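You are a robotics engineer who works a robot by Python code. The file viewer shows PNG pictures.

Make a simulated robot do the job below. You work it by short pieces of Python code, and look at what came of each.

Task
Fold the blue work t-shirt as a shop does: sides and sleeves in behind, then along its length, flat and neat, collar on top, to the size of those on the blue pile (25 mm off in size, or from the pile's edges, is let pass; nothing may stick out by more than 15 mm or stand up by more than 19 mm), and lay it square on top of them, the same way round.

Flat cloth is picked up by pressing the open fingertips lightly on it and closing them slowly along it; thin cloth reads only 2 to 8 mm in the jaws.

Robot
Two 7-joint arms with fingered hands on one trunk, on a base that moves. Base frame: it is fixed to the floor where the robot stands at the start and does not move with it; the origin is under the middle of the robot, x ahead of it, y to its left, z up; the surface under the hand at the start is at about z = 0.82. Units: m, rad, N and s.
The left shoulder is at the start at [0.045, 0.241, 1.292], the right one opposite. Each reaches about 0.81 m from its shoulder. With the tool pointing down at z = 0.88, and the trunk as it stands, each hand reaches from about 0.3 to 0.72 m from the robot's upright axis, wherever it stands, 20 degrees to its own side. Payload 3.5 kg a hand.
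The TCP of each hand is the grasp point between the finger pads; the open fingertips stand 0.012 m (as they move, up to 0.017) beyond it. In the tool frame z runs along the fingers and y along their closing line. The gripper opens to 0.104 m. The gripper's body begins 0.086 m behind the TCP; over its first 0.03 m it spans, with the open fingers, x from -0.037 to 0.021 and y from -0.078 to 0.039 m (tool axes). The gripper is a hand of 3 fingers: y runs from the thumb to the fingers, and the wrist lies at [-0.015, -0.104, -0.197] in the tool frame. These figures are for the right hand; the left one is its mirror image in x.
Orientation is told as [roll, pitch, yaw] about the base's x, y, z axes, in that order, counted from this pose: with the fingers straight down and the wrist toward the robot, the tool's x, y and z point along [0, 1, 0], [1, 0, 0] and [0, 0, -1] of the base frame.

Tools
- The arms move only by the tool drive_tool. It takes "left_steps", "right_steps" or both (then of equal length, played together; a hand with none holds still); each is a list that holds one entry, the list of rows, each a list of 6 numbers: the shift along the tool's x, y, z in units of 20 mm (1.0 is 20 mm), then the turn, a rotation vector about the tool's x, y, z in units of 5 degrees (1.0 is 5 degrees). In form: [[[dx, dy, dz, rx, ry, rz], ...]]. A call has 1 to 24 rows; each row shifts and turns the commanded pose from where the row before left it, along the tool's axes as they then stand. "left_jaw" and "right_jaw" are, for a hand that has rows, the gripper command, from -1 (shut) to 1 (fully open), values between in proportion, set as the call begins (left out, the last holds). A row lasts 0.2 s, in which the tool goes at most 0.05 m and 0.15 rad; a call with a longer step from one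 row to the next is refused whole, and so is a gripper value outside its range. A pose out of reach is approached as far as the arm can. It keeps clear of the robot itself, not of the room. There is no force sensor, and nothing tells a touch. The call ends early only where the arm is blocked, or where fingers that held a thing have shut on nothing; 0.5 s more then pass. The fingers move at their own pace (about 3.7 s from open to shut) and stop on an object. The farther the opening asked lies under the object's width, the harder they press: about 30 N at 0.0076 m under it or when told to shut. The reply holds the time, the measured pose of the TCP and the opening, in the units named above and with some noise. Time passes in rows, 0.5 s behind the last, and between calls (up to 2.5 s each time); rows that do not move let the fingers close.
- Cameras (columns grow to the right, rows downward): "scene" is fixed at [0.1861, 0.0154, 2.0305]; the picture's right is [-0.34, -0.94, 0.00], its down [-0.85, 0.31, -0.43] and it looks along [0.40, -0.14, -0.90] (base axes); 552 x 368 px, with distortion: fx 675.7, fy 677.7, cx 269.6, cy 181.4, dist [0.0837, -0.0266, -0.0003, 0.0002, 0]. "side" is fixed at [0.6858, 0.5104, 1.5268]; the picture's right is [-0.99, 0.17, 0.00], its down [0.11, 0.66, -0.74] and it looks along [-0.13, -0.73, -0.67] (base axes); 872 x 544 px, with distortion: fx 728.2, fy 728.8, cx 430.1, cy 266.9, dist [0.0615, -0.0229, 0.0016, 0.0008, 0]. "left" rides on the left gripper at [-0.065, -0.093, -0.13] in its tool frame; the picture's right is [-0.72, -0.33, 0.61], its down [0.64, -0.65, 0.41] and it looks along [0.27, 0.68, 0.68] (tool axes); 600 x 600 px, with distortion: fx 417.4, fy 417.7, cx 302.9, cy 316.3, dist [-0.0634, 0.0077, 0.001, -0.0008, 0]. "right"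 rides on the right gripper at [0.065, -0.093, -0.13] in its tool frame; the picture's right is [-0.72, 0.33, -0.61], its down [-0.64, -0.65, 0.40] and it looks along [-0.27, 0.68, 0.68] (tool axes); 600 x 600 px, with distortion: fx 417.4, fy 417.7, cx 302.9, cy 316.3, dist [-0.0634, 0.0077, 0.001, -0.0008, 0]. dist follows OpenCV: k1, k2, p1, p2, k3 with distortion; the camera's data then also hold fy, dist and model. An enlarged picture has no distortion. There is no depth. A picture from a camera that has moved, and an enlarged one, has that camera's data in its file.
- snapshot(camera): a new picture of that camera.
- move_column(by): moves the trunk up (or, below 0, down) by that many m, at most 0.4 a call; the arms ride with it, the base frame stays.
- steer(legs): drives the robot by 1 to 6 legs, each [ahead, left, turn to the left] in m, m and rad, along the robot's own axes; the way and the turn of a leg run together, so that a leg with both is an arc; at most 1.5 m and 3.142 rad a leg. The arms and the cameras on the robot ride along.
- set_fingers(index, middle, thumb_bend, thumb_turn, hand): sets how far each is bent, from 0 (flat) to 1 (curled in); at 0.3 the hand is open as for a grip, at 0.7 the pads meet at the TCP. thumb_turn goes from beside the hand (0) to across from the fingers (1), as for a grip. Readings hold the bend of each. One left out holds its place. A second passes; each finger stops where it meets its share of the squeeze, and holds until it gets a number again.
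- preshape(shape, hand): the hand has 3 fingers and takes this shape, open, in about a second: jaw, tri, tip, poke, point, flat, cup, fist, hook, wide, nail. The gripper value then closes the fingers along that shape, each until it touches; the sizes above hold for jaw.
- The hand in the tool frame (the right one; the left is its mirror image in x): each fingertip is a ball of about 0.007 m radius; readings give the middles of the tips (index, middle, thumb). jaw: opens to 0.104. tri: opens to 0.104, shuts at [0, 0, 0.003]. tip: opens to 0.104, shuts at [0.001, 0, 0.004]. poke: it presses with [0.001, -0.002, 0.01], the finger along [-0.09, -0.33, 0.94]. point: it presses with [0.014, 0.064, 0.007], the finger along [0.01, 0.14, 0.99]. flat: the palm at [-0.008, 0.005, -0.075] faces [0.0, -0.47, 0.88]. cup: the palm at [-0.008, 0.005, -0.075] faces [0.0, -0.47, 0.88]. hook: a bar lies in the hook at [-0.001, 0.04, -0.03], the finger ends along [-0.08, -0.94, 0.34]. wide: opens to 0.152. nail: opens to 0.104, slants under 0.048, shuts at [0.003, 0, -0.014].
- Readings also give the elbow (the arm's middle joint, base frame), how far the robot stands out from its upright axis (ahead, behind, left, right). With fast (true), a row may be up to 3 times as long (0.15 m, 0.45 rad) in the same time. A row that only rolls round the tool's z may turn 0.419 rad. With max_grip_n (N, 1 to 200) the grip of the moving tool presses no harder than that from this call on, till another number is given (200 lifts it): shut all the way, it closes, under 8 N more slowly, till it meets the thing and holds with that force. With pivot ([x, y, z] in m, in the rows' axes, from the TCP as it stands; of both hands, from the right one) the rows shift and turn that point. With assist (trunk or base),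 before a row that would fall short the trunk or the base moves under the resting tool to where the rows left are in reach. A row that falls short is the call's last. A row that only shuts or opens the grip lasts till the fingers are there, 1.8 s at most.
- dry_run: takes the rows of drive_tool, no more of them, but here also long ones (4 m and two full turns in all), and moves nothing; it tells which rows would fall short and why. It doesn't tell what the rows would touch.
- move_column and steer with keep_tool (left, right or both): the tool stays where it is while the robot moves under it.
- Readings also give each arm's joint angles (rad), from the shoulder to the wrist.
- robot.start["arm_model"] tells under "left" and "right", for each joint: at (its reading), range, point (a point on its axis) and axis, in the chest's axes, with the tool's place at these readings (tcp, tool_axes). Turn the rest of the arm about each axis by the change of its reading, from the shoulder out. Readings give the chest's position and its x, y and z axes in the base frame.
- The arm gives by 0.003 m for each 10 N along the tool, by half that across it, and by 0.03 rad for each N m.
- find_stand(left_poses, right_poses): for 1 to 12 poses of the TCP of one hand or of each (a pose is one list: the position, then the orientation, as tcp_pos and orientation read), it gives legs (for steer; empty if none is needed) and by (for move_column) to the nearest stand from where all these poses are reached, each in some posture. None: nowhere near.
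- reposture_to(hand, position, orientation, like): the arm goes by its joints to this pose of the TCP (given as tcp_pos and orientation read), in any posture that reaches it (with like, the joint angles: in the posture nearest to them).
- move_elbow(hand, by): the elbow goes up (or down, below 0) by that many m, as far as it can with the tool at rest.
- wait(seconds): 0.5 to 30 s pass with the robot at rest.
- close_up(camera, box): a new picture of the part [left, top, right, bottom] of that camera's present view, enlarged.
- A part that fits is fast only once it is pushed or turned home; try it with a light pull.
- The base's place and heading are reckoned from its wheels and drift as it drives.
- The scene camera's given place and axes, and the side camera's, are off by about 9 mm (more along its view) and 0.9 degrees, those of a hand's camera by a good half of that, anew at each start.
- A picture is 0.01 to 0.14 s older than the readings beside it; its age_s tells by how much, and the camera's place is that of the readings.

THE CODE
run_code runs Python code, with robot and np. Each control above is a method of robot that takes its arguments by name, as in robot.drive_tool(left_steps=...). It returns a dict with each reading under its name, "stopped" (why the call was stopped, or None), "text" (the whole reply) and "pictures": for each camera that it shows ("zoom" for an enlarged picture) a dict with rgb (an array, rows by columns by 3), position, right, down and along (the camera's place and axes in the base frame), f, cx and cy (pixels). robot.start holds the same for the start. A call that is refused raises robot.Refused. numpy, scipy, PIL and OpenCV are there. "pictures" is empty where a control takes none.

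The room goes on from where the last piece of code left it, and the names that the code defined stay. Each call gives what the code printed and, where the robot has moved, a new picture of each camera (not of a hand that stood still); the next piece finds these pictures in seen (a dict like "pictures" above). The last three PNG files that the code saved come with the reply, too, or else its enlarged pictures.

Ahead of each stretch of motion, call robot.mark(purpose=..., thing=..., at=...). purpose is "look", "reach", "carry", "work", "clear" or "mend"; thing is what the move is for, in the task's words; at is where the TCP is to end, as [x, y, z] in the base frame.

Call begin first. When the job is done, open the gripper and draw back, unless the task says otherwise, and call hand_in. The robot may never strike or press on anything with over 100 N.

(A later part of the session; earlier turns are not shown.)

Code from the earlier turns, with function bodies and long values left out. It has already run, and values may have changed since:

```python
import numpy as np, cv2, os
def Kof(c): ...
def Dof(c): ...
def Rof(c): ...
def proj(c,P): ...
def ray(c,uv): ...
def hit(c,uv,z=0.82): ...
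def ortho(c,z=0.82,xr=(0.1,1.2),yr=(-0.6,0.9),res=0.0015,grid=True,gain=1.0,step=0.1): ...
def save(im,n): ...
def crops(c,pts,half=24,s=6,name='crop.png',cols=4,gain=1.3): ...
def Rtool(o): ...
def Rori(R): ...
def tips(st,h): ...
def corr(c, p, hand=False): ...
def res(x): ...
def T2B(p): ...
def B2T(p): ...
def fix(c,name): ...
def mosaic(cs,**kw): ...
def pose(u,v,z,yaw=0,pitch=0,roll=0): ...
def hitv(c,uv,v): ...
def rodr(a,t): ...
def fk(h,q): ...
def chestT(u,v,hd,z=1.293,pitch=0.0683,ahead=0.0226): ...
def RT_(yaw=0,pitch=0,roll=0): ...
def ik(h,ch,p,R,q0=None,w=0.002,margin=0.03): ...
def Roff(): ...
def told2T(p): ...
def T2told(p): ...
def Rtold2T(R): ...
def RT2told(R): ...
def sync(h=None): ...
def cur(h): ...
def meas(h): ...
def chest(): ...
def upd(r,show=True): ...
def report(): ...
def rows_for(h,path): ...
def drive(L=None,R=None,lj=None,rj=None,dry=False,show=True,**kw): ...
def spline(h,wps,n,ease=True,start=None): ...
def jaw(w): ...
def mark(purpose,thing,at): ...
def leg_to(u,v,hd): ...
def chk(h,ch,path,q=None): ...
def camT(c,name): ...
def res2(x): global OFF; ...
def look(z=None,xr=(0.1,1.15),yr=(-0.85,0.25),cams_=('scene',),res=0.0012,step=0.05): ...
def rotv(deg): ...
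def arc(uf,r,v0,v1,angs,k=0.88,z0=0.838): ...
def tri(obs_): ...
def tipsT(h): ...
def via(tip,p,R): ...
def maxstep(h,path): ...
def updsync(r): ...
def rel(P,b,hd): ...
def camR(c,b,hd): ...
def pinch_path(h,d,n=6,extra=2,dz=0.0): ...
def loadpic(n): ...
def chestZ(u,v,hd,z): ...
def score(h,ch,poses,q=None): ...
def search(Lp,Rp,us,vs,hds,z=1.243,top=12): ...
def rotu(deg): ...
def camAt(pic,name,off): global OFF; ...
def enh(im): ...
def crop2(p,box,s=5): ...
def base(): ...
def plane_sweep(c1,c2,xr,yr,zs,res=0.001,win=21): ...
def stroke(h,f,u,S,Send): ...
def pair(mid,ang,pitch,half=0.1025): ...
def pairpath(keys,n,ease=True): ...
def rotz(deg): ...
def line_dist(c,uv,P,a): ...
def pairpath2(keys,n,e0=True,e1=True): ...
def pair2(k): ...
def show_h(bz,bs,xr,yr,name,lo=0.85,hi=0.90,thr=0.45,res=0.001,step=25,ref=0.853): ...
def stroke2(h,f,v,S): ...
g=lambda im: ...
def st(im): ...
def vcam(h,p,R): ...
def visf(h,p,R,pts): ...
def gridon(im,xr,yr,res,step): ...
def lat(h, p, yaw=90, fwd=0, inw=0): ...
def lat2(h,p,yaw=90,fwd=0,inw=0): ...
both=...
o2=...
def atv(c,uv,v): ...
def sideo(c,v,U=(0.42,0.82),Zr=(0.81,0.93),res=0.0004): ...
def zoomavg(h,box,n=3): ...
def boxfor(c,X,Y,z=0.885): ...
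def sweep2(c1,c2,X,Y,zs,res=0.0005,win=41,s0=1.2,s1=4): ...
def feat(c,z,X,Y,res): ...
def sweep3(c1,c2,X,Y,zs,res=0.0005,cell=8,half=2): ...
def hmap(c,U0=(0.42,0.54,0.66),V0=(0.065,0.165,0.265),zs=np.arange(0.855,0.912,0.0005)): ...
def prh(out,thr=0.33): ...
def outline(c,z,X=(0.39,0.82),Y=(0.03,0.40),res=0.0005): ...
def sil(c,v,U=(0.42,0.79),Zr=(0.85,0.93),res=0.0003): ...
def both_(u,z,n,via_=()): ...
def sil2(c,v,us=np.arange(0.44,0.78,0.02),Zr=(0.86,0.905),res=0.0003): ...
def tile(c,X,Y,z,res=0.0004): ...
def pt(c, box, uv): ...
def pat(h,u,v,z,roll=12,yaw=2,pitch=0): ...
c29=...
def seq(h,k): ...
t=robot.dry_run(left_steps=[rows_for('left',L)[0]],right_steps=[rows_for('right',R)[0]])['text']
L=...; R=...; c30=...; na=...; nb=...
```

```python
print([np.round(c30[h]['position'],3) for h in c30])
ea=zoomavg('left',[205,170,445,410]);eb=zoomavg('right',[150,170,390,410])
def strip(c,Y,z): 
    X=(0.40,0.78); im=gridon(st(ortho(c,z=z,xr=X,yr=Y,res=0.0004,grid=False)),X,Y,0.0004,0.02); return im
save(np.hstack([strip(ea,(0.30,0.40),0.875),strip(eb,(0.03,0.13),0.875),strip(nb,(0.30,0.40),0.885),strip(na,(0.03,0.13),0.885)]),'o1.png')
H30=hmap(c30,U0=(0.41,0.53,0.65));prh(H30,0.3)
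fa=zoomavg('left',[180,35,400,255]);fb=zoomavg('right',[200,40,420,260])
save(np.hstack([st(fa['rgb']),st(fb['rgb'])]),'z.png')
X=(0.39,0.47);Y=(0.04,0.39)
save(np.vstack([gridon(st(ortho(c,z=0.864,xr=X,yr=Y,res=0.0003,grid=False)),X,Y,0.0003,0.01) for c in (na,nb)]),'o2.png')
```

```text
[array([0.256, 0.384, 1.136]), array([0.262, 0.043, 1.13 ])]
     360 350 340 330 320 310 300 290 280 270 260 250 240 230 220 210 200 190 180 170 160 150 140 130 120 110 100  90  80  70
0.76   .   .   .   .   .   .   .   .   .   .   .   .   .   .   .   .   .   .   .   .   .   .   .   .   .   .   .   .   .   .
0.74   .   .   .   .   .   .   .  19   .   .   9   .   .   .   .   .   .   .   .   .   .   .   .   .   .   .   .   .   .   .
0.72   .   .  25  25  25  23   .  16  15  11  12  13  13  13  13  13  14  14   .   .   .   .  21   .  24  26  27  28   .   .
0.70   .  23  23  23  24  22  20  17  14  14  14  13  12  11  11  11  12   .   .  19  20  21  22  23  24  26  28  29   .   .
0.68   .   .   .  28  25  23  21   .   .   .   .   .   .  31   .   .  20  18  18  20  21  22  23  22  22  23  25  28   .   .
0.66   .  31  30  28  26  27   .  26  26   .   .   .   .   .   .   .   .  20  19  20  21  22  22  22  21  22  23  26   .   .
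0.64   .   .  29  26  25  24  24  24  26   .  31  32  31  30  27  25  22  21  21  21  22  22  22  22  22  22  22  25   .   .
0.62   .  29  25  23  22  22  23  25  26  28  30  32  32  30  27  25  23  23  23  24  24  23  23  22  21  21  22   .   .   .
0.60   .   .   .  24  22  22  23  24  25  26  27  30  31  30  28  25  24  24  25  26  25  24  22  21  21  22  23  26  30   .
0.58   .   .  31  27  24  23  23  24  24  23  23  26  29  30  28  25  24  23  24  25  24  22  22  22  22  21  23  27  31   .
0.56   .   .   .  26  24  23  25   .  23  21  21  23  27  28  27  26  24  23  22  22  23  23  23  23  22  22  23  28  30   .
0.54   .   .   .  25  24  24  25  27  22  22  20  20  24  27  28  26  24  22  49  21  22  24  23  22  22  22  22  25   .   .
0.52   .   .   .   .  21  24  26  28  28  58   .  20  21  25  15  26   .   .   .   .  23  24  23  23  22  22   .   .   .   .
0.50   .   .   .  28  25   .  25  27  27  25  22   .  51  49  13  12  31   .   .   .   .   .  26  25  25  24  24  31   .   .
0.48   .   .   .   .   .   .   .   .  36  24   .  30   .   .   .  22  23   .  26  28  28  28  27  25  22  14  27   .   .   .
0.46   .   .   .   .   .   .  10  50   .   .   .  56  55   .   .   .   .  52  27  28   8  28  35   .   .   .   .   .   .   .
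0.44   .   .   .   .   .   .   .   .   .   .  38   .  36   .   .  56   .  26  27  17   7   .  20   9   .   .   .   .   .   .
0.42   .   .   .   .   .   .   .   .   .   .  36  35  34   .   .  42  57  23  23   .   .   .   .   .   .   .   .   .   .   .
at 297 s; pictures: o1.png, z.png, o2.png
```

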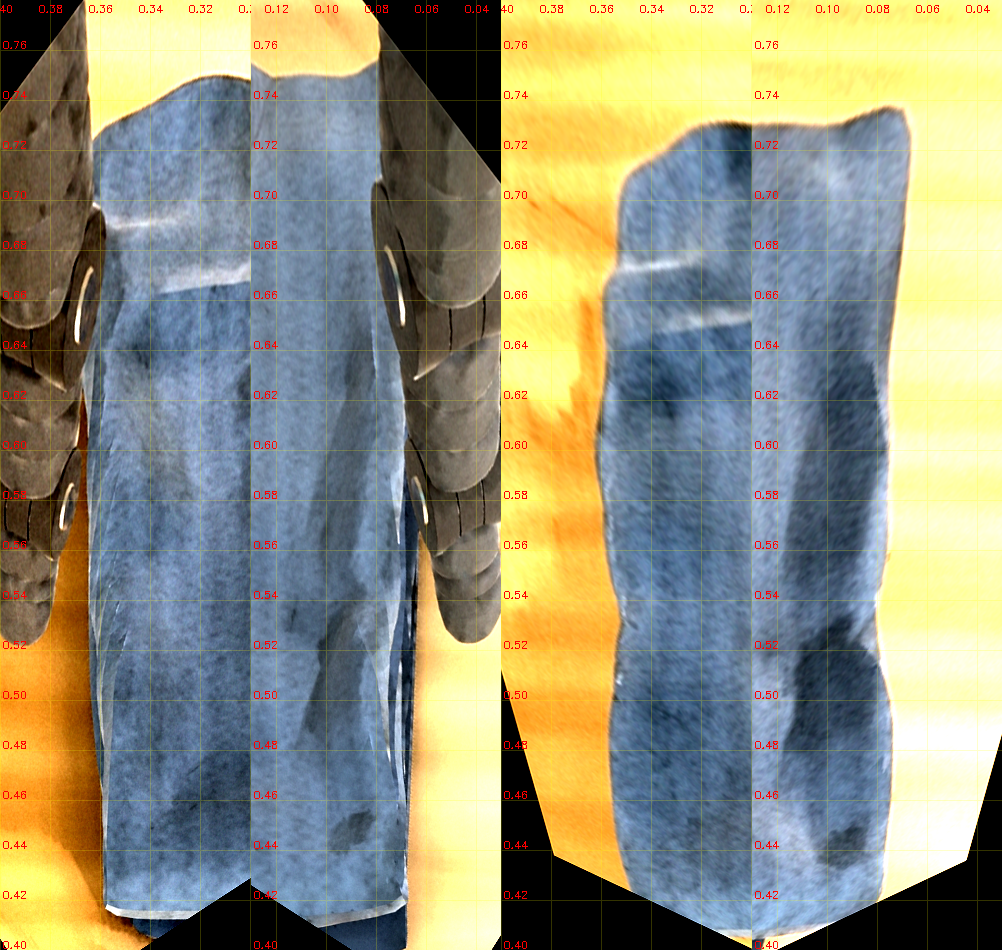

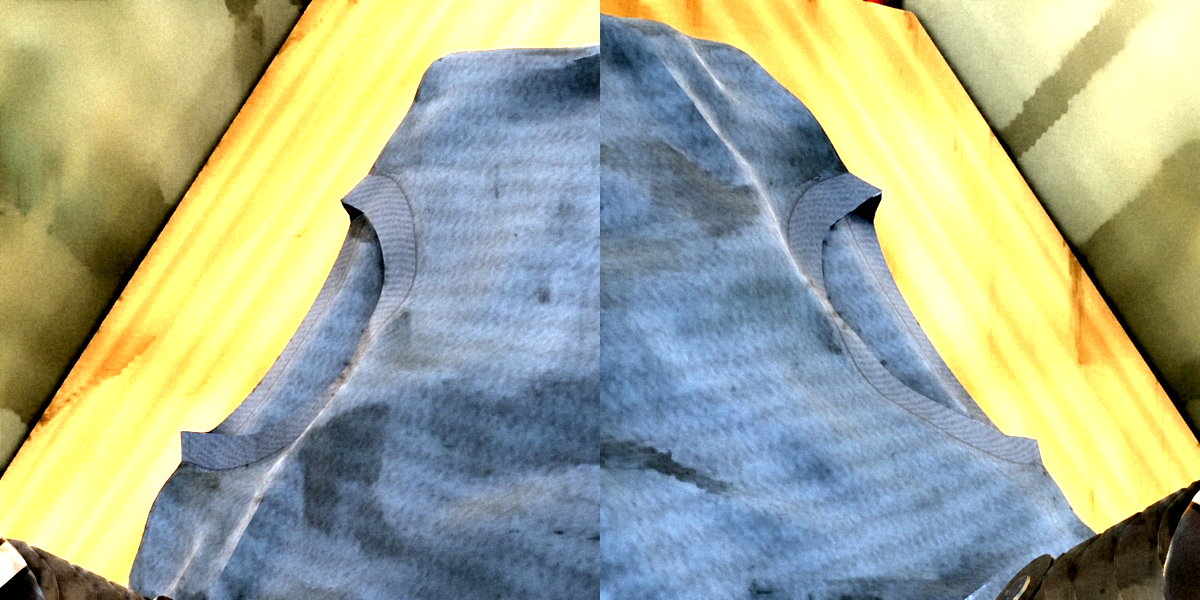

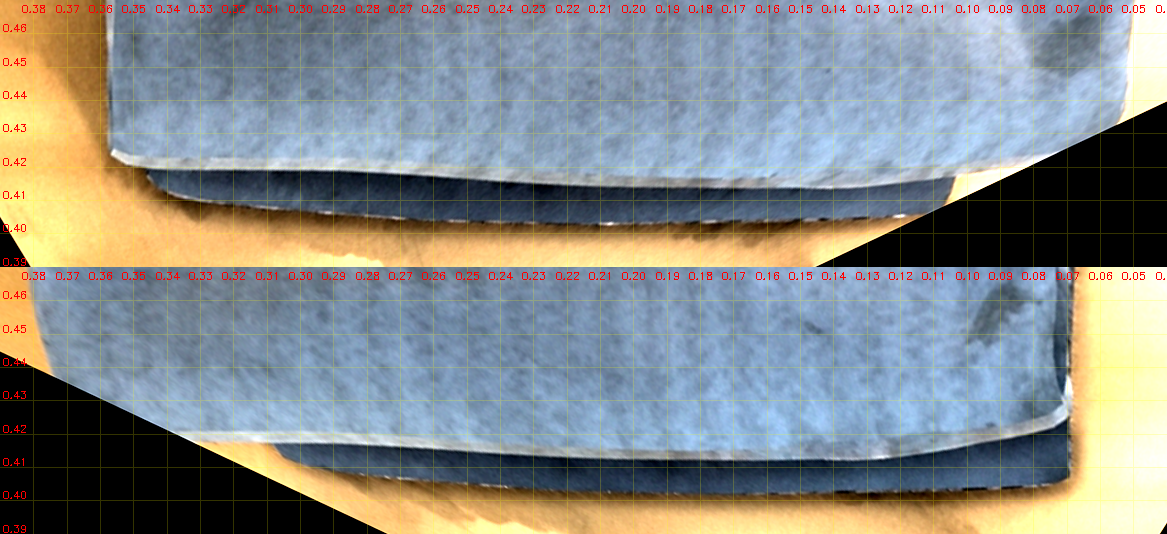

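```python
print('R tip',tri([(fa,(341,200)),(fb,(437,439))]),'L tip',tri([(fa,(180,431)),(fb,(282,190))]))
P_=lambda u,v,z:pat('left',u,v,z,roll=8,yaw=-3)
print([np.round(P_(0.66,0.358,0.864)[0]+P_(0,0,0)[1]@np.array(t),4) for t in ([-0.006,0.052,0.004],[0,-0.053,0.003])])
L=seq('left',[([P_(0.60,0.40,0.93),P_(0.657,0.392,0.885),P_(0.66,0.386,0.859)],13),([P_(0.66,0.371,0.859),P_(0.66,0.357,0.864)],7)]);L+=[L[-1]]
t=robot.dry_run(left_steps=[rows_for('left',L)[0]])['text'];print(t[:60],maxstep('left',L))
if t.startswith('every') and maxstep('left',L)[0]<0.05:
    mark('work','blue work t-shirt, square the left edge',L[-1][0])
    drive(L,None,lj=jaw(0.09),show=False)
    print(np.round(tipsT('left'),4))
    c31=both()
    nb=zoomavg('right',[0,0,410,410])
    save(sideo(nb,0.352,U=(0.40,0.80),Zr=(0.85,0.92),res=0.0003),'o2.png')
```

```text
R tip (array([0.7661, 0.1362, 0.8706]), [[-0.9, -0.8], [-1.0, 0.7]]) L tip (array([0.7629, 0.2815, 0.8768]), [[-0.4, -0.3], [-0.4, 0.3]])
[array([0.7122, 0.3542, 0.8605]), array([0.6071, 0.3548, 0.8614])]
every row is in reach
left fingertips at the last pose, as n (np.float64(0.0352), np.float64(0.068))
[[0.7129 0.3534 0.8609]
 [0.7111 0.3697 0.8588]
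 [0.6081 0.3542 0.8624]]
at 301 s; pictures: scene, left, side, b.png, o2.png
```

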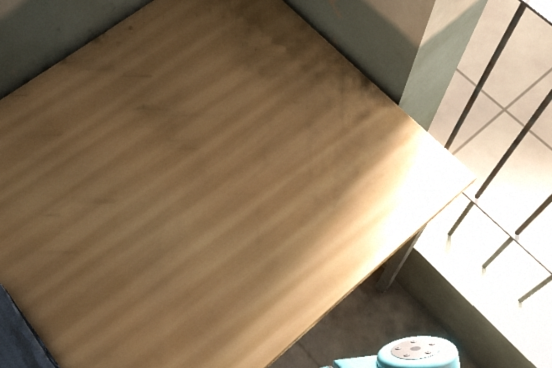

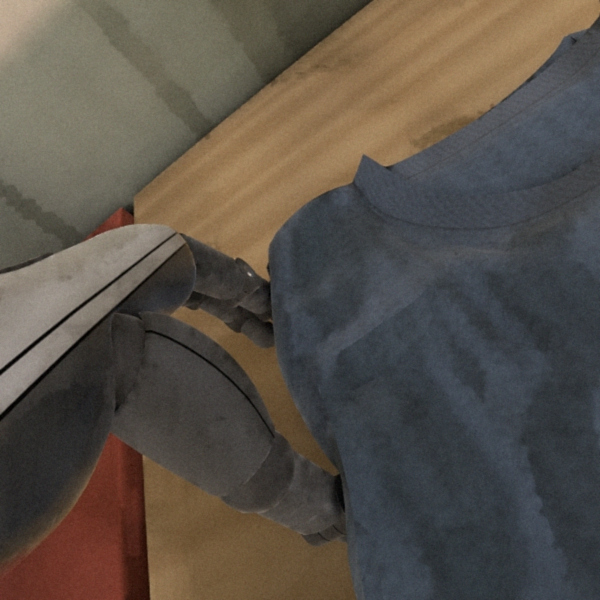

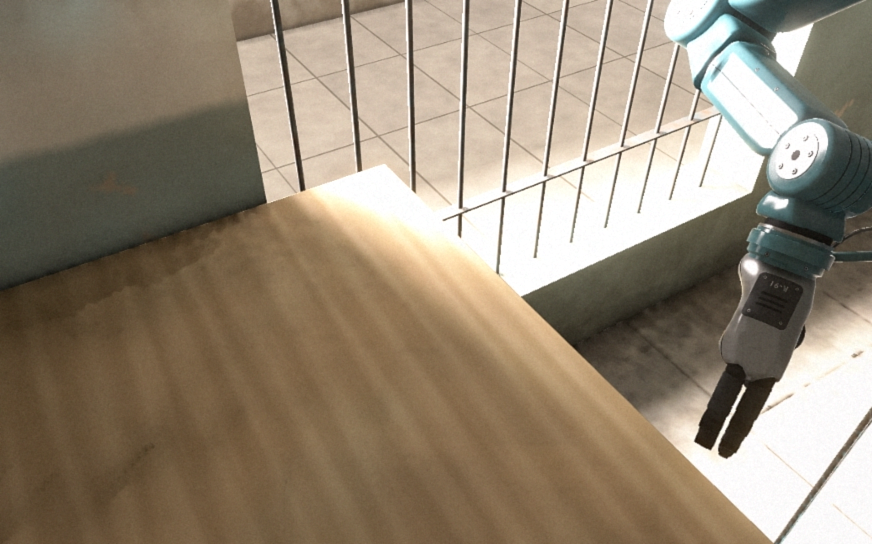

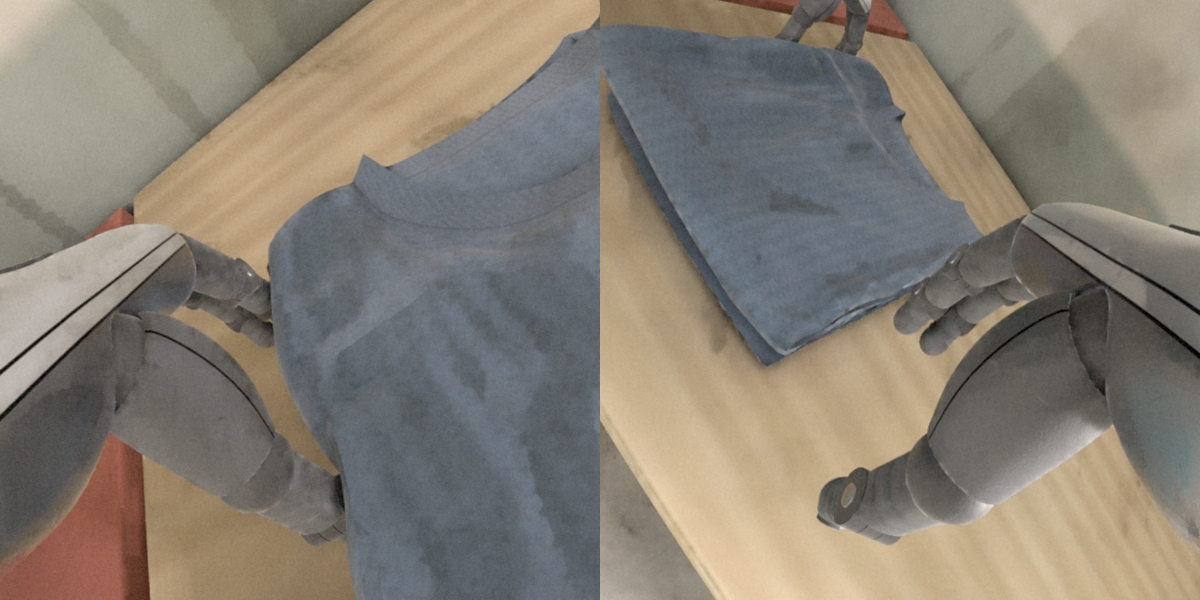

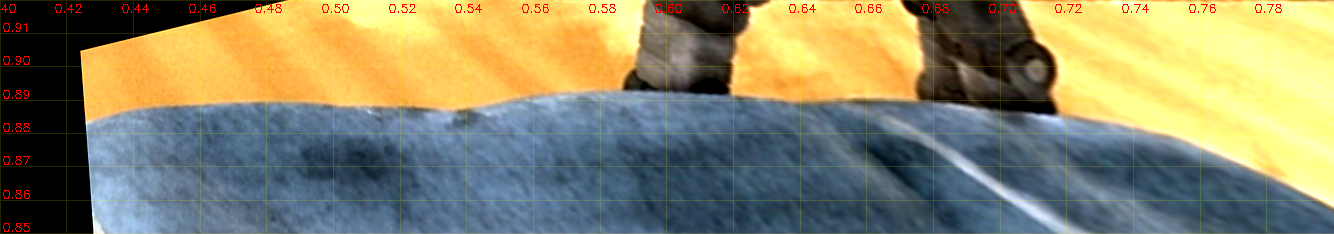

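```python
L=seq('left',[([P_(0.657,0.385,0.861),P_(0.63,0.395,0.860),P_(0.60,0.392,0.859)],9)])
drive(L,None,show=False)
c32=both(); print(np.round(c32['left']['position'],3))
X=(0.50,0.80);Y=(0.24,0.42)
save(gridon(st(ortho(c32['left'],z=0.872,xr=X,yr=Y,res=0.0004,grid=False)),X,Y,0.0004,0.01),'o1.png')
nb=zoomavg('right',[0,0,410,410])
save(sideo(nb,0.352,U=(0.40,0.80),Zr=(0.85,0.92),res=0.0003),'o2.png')
```

```text
[0.509 0.339 1.004]
at 303 s; pictures: scene, left, side, b.png, o1.png, o2.png
```

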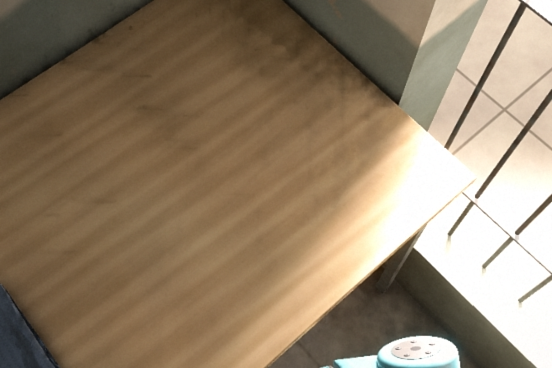

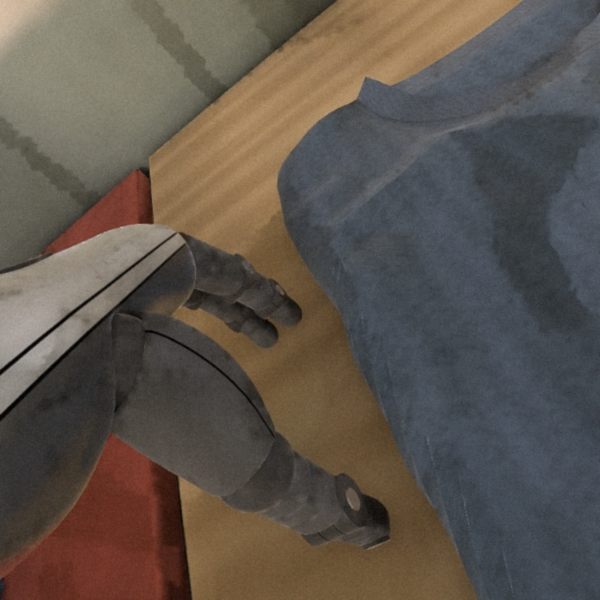

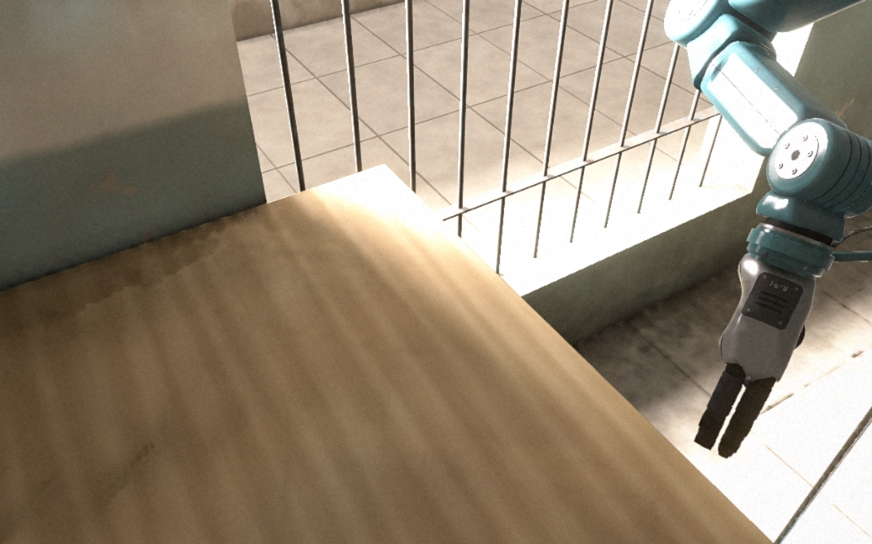

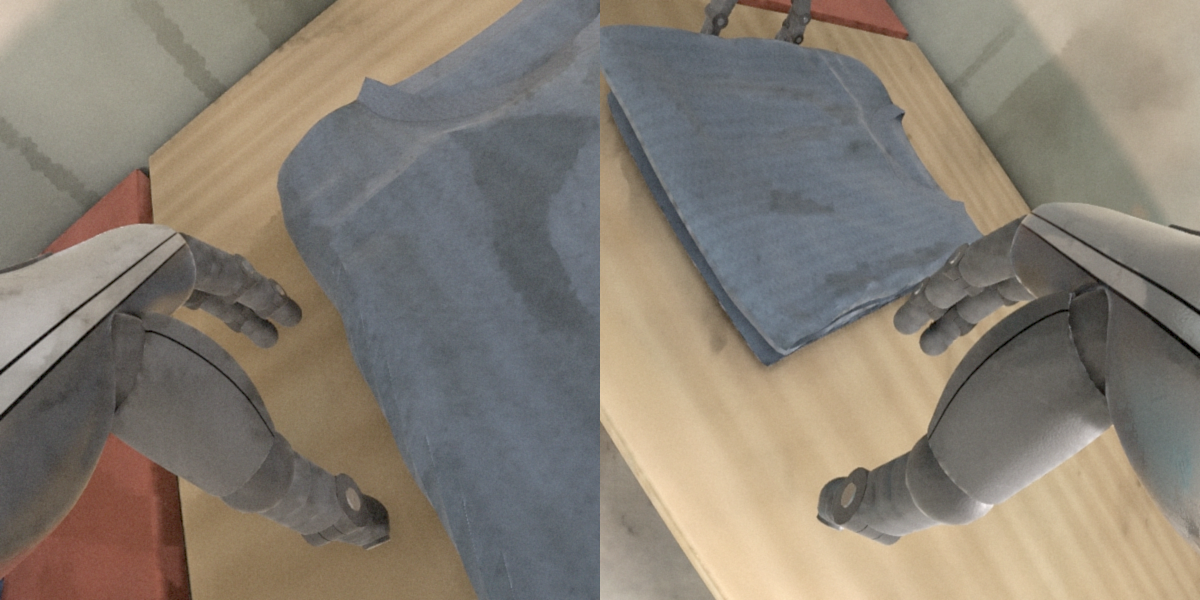

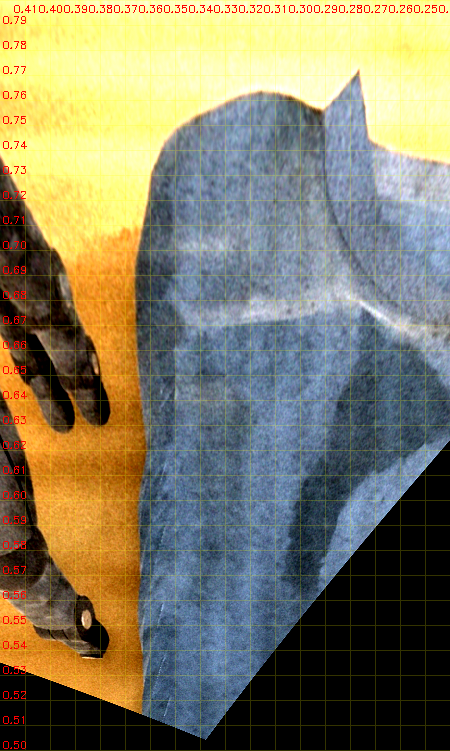

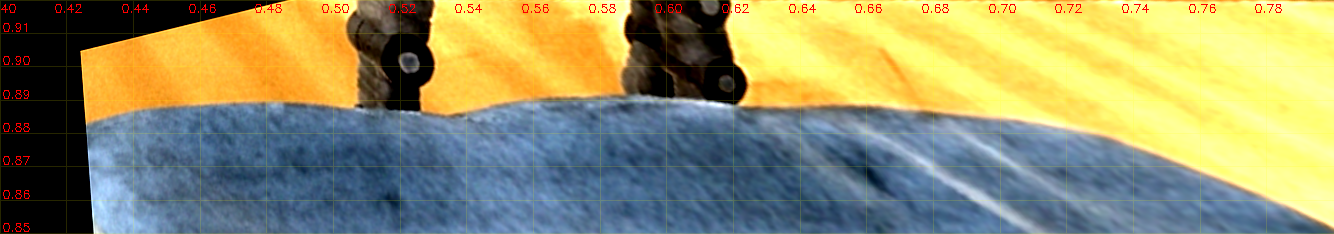

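```python
Q_=lambda u,v,z:pat('left',u,v,z,roll=1,yaw=-3)
L=seq('left',[([Q_(0.607,0.372,0.861),Q_(0.608,0.360,0.866),Q_(0.608,0.348,0.869)],9)]);L+=[L[-1]]
L+=spline('left',[Q_(0.607,0.376,0.867),Q_(0.58,0.39,0.863),Q_(0.53,0.392,0.861)],11,start=L[-1])
t=robot.dry_run(left_steps=[rows_for('left',L)[0]])['text'];print(t[:60],maxstep('left',L))
if t.startswith('every'):
    drive(L,None,show=False)
    c33=both(); print(np.round(c33['left']['position'],3))
    X=(0.44,0.80);Y=(0.24,0.42)
    save(gridon(st(ortho(c33['left'],z=0.872,xr=X,yr=Y,res=0.0004,grid=False)),X,Y,0.0004,0.02),'o1.png')
    nb=zoomavg('right',[0,0,410,410])
    save(sideo(nb,0.352,U=(0.40,0.80),Zr=(0.85,0.92),res=0.0003),'o2.png')
```

```text
every row is in reach
left fingertips at the last pose, as n (np.float64(0.0148), np.float64(0.039))
[0.439 0.322 0.998]
at 308 s; pictures: scene, left, side, b.png, o1.png, o2.png
```

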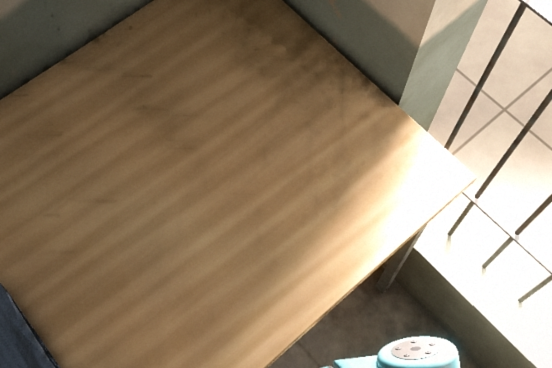

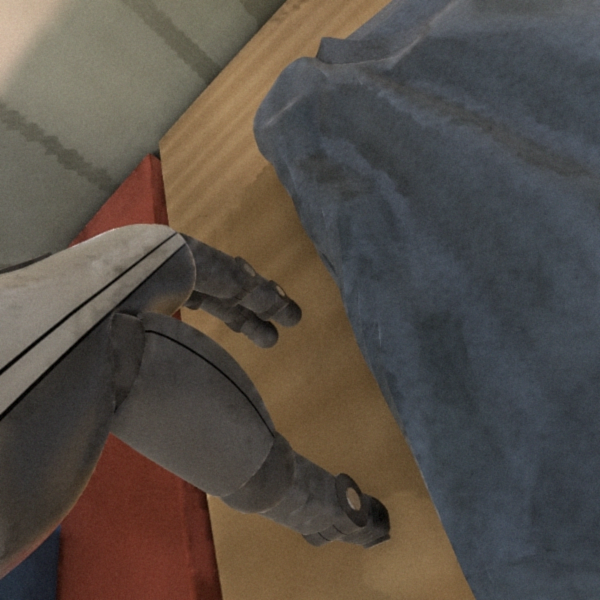

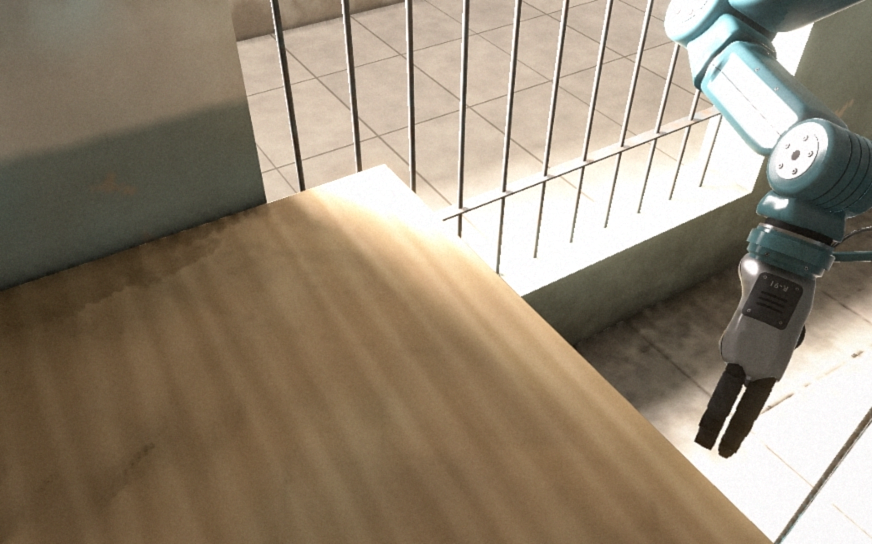

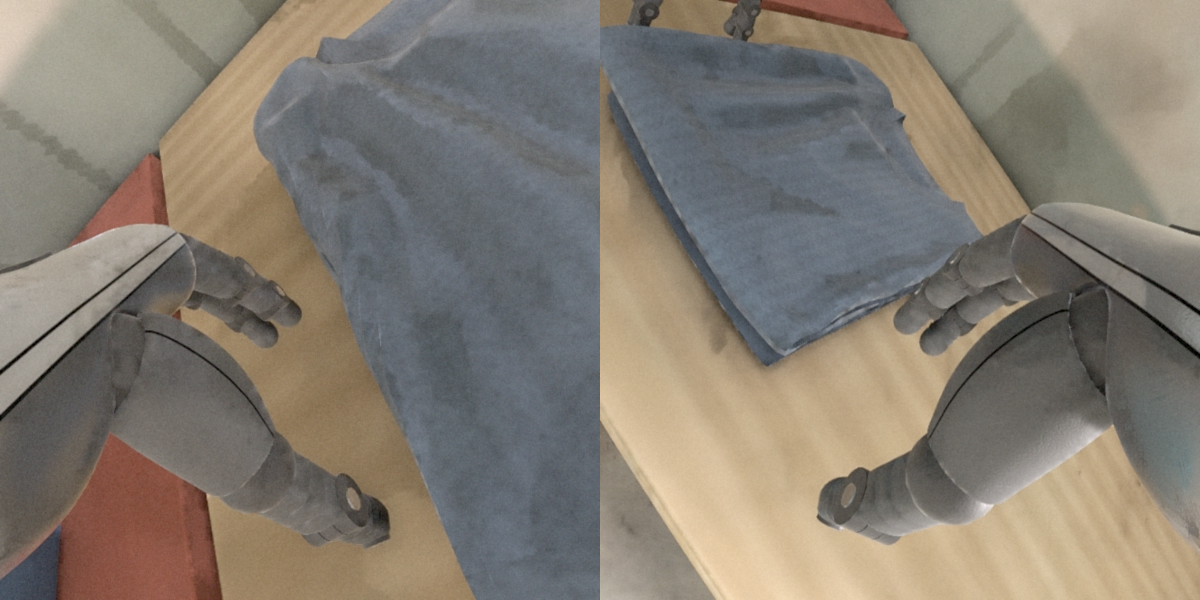

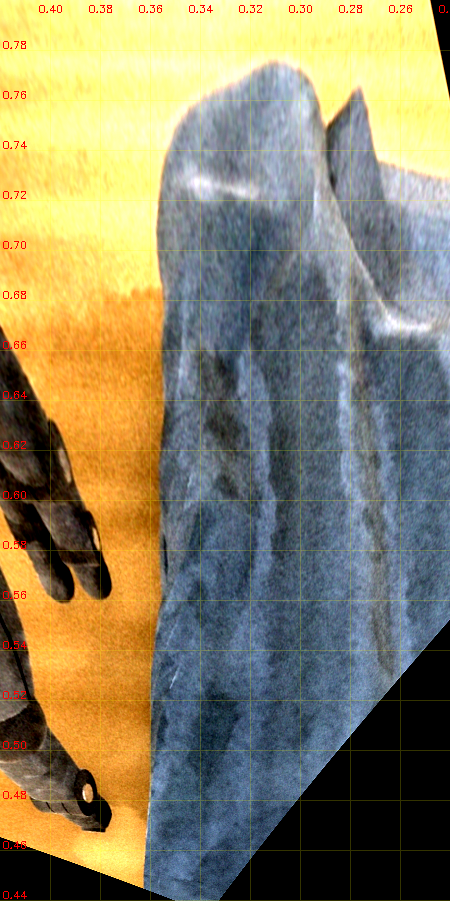

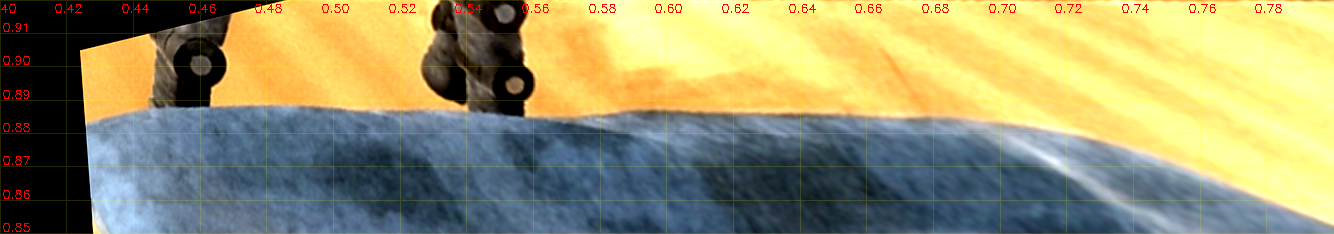

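```python
H33=hmap(c33,U0=(0.53,0.65),V0=(0.255,));prh(H33,0.25)
za=zoomavg('left',[230,0,530,300]);zb=zoomavg('right',[100,10,330,240])
save(np.hstack([st(za['rgb']),st(zb['rgb'])]),'z.png')
X=(0.52,0.80);Y=(0.22,0.39)
save(np.hstack([gridon(st(ortho(c,z=0.888,xr=X,yr=Y,res=0.0004,grid=False)),X,Y,0.0004,0.02) for c in (za,zb)]),'o1.png')
```

```text
350 340 330 320 310 300 290 280 270 260
0.76   .   .   .   .   .   .   .   .   .   .
0.74   .   .   .   .   .   .   .   .   .   .
0.72   .   .   .   .   .   .   .   .   .   .
0.70   .   6   .   .   .   .   .   .   .   .
0.68   .   .  18  25   .   .   .   .   .   .
0.66   .  29   .  24   .   .   .   .   .   .
0.64   .   .   .  24   .   .   .   .   .   .
0.62   .   .   .   .  40  39   .   .   .   .
0.60   .   3   .   .  11  17  18  36   .   .
0.58   .   .  14  22   9   .  32   .   .   .
0.56   .   .  42   .  33  12   .   .   .   .
0.54   .   .   .   .  30   .   .   .   .   .
at 308 s; pictures: z.png, o1.png
```

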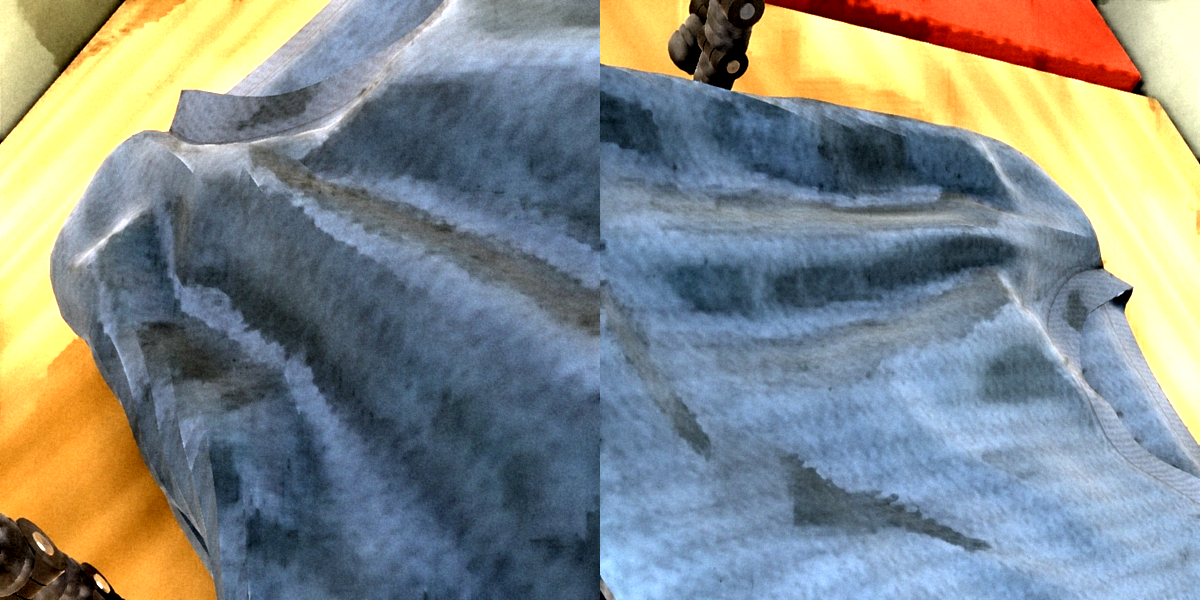

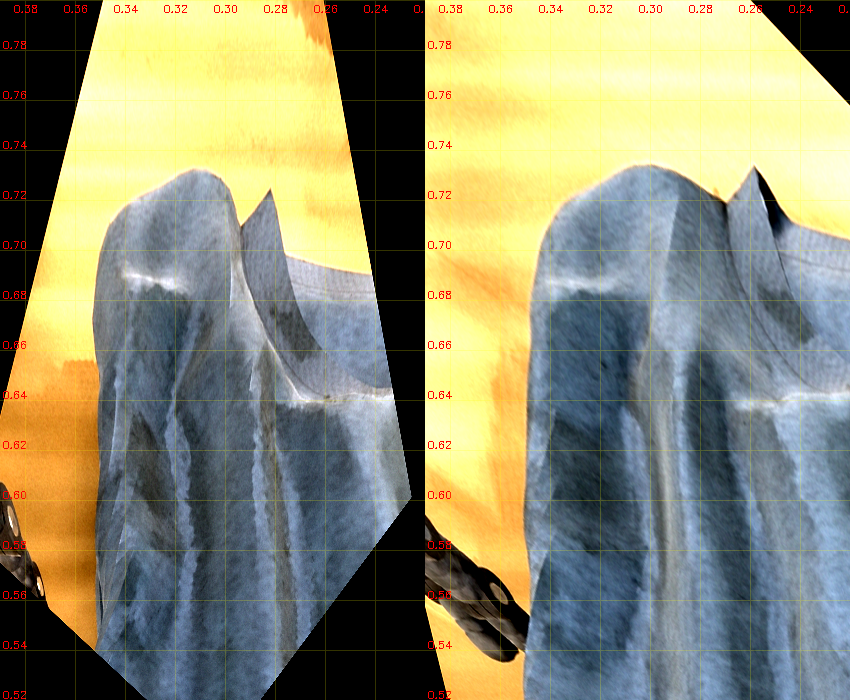

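```python
S_=lambda u,v,z:pat('left',u,v,z,roll=1,yaw=9)
tp=S_(0.525,0.359,0.869);print([np.round(tp[0]+tp[1]@np.array(t),4) for t in ([-0.006,0.052,0.004],[0,-0.053,0.003])])
L=seq('left',[([S_(0.526,0.380,0.862),S_(0.525,0.370,0.866),tp],8)]);L+=[L[-1]]
pl=np.array([0.37,0.41,1.0])
L2=spline('left',[S_(0.524,0.388,0.868),pat('left',0.50,0.40,0.91,roll=1,yaw=12),(pl,rotz(-22)@RT_(0))],14,start=L[-1])
t=robot.dry_run(left_steps=[rows_for('left',L+L2)[0]])['text'];print(t[:60],maxstep('left',L+L2))
print(np.round(tp[1],2))
```

```text
[array([0.5754, 0.3449, 0.8652]), array([0.4727, 0.3672, 0.8659])]
every row is in reach
left fingertips at the last pose, as n (np.float64(0.0257), np.float64(0.06))
[[ 0.16  0.99  0.  ]
 [ 0.99 -0.16 -0.02]
 [-0.02  0.   -1.  ]]
at 308 s; pictures: scene, side
```

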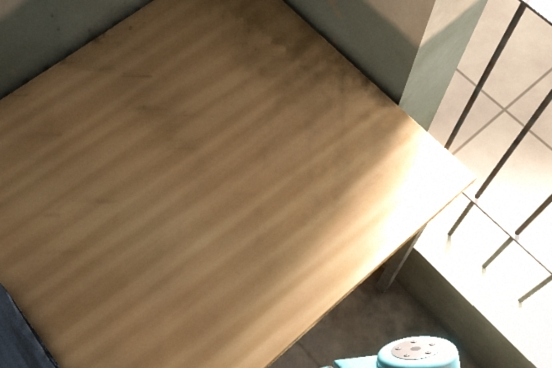

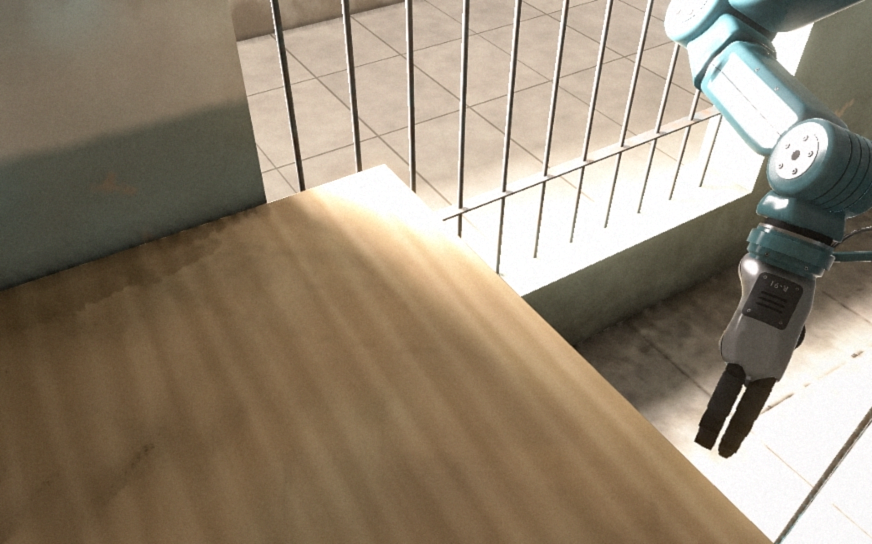

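```python
S_=lambda u,v,z:pat('left',u,v,z,roll=1,yaw=-12)
tp=S_(0.52,0.360,0.869);print([np.round(tp[0]+tp[1]@np.array(t),4) for t in ([-0.006,0.052,0.004],[0,-0.053,0.003])])
L=seq('left',[([S_(0.523,0.384,0.862),S_(0.52,0.372,0.866),tp],9)]);L+=[L[-1]]
L2=spline('left',[S_(0.52,0.388,0.868),pat('left',0.50,0.40,0.91,roll=1,yaw=-5),(pl,rotz(-22)@RT_(0))],14,start=L[-1])
t=robot.dry_run(left_steps=[rows_for('left',L+L2)[0]])['text'];print(t[:60],maxstep('left',L+L2))
if t.startswith('every'):
    mark('work','blue work t-shirt, square the left edge',tp[0]); drive(L,None,show=False)
    mark('clear','blue work t-shirt',pl); drive(L2,None,lj=1,show=False)
    c34=both(); o2(c34,z=0.872,X=(0.38,0.82))
    na=zoomavg('left',[200,0,600,400]);nb=zoomavg('right',[0,0,410,410])
    save(np.vstack([sideo(nb,0.348,U=(0.40,0.80),Zr=(0.85,0.92),res=0.0003),sideo(na,0.078,U=(0.40,0.80),Zr=(0.85,0.92),res=0.0003)]),'o2.png')
    H34=hmap(c34,U0=(0.41,0.53,0.65));prh(H34,0.3)
```

```text
[array([0.5721, 0.3649, 0.8649]), array([0.4682, 0.3489, 0.8662])]
every row is in reach
left fingertips at the last pose, as n (np.float64(0.0252), np.float64(0.068))
     360 350 340 330 320 310 300 290 280 270 260 250 240 230 220 210 200 190 180 170 160 150 140 130 120 110 100  90  80  70
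0.76   .   .   .   .   .   .   .   .   .   .   .   .   .   .   .   .   .   .   .   .   .   .   .   .   .   .   .   .   .   .
0.74   .   .   .   .   .   .   .   .   .   .   .   .   .   .   .   .   .   .   .   .   .   .   .   .   .   .   .   .   .   .
0.72   .   .   .   .  30  29   .   .   .   .  14  13  13  13  13  14  14  14   .   .   .   .   .   .   .   .  22   .   .   .
0.70   .   .   .   .  29  29   .   .   .  15  14  14  12  12  12  12  12  13   .   .  20  21  22  23  25  26  28  29   .   .
0.68   .   .   .   .  31   6   .   .   .   .   .  15   .  31  32  32  31  21  18  19  21  22  23  23  22  23  25  28   .   .
0.66   .   .   .   .   .   6   .  34   .   .   .   .   .   .   .   .  21  20  19  20  21  22  22  22  21  22  23  25   .   .
0.64   .   .   .   .  24  32   .   .   .   .   .   .   .   .  27  24  22  20  20  21  21  22  22  22  22  21  22  24   .   .
0.62   .   .   .   .  23   .   .   .   .  17  19  32  33   .   .  24  22  22  23  24  24  24  23  22  21  21  21  23  29   .
0.60   .   .   .   .  23   3   .   .   .   .  25  29  31  31   .  24  23  23  24  25  26  24  23  22  22  22  22   2  30   .
0.58   .   .   .   .   .  23   .  32  34   .  21  25  30  31  29  25  23  23  24  25  24  22  22  22  22  22  23  27  30   .
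0.56   .   .   .   .  24  24  26   .  32   .  21  22  27  29  28  26  24  23  23  22  22  23  23  23  22  22  23  27   .   .
0.54   .   .   .   .  23  23  21  31  32  38   .  20  24  27  28  27  24  22  21  21  22  24  23  22  22  22  23  26   .   .
0.52   .   .   .   .   .  22   .  41  32   .  18  18   .  25  27  26  23  21   .  23  24  24  24  23  22  22  23   .   .   .
0.50   .   .   .   .  27   .   .  29  30  58  19  18  19  22  23  23  22  22  23  25  26  26  25  25  25  25  25   .   .   .
0.48   .   .   .   .   .  22  17  28   .   .  19  18  19  19  20  20  21  25  26  28  28  28  27  25  24  25  28   .   .   .
0.46   .   .   .   .   .   .   .   .  47   .   .   .  37  52   .   .   .  24  27  29  29  28  27  26   .   .   .   .   .   .
0.44   .   .   .   .   .   .   .   .   .   .  29   .   .   .  23   .  23  26  27  28  29  30  30  30   .   .   .   .   .   .
0.42   .   .   .   .   .   .   .   .   .   .  54  53  30   .  32   .   .   .  23  24   .   .   .   .   .   .   .   .   .   .
at 313 s; pictures: scene, left, side, b.png, o1.png, o2.png
```

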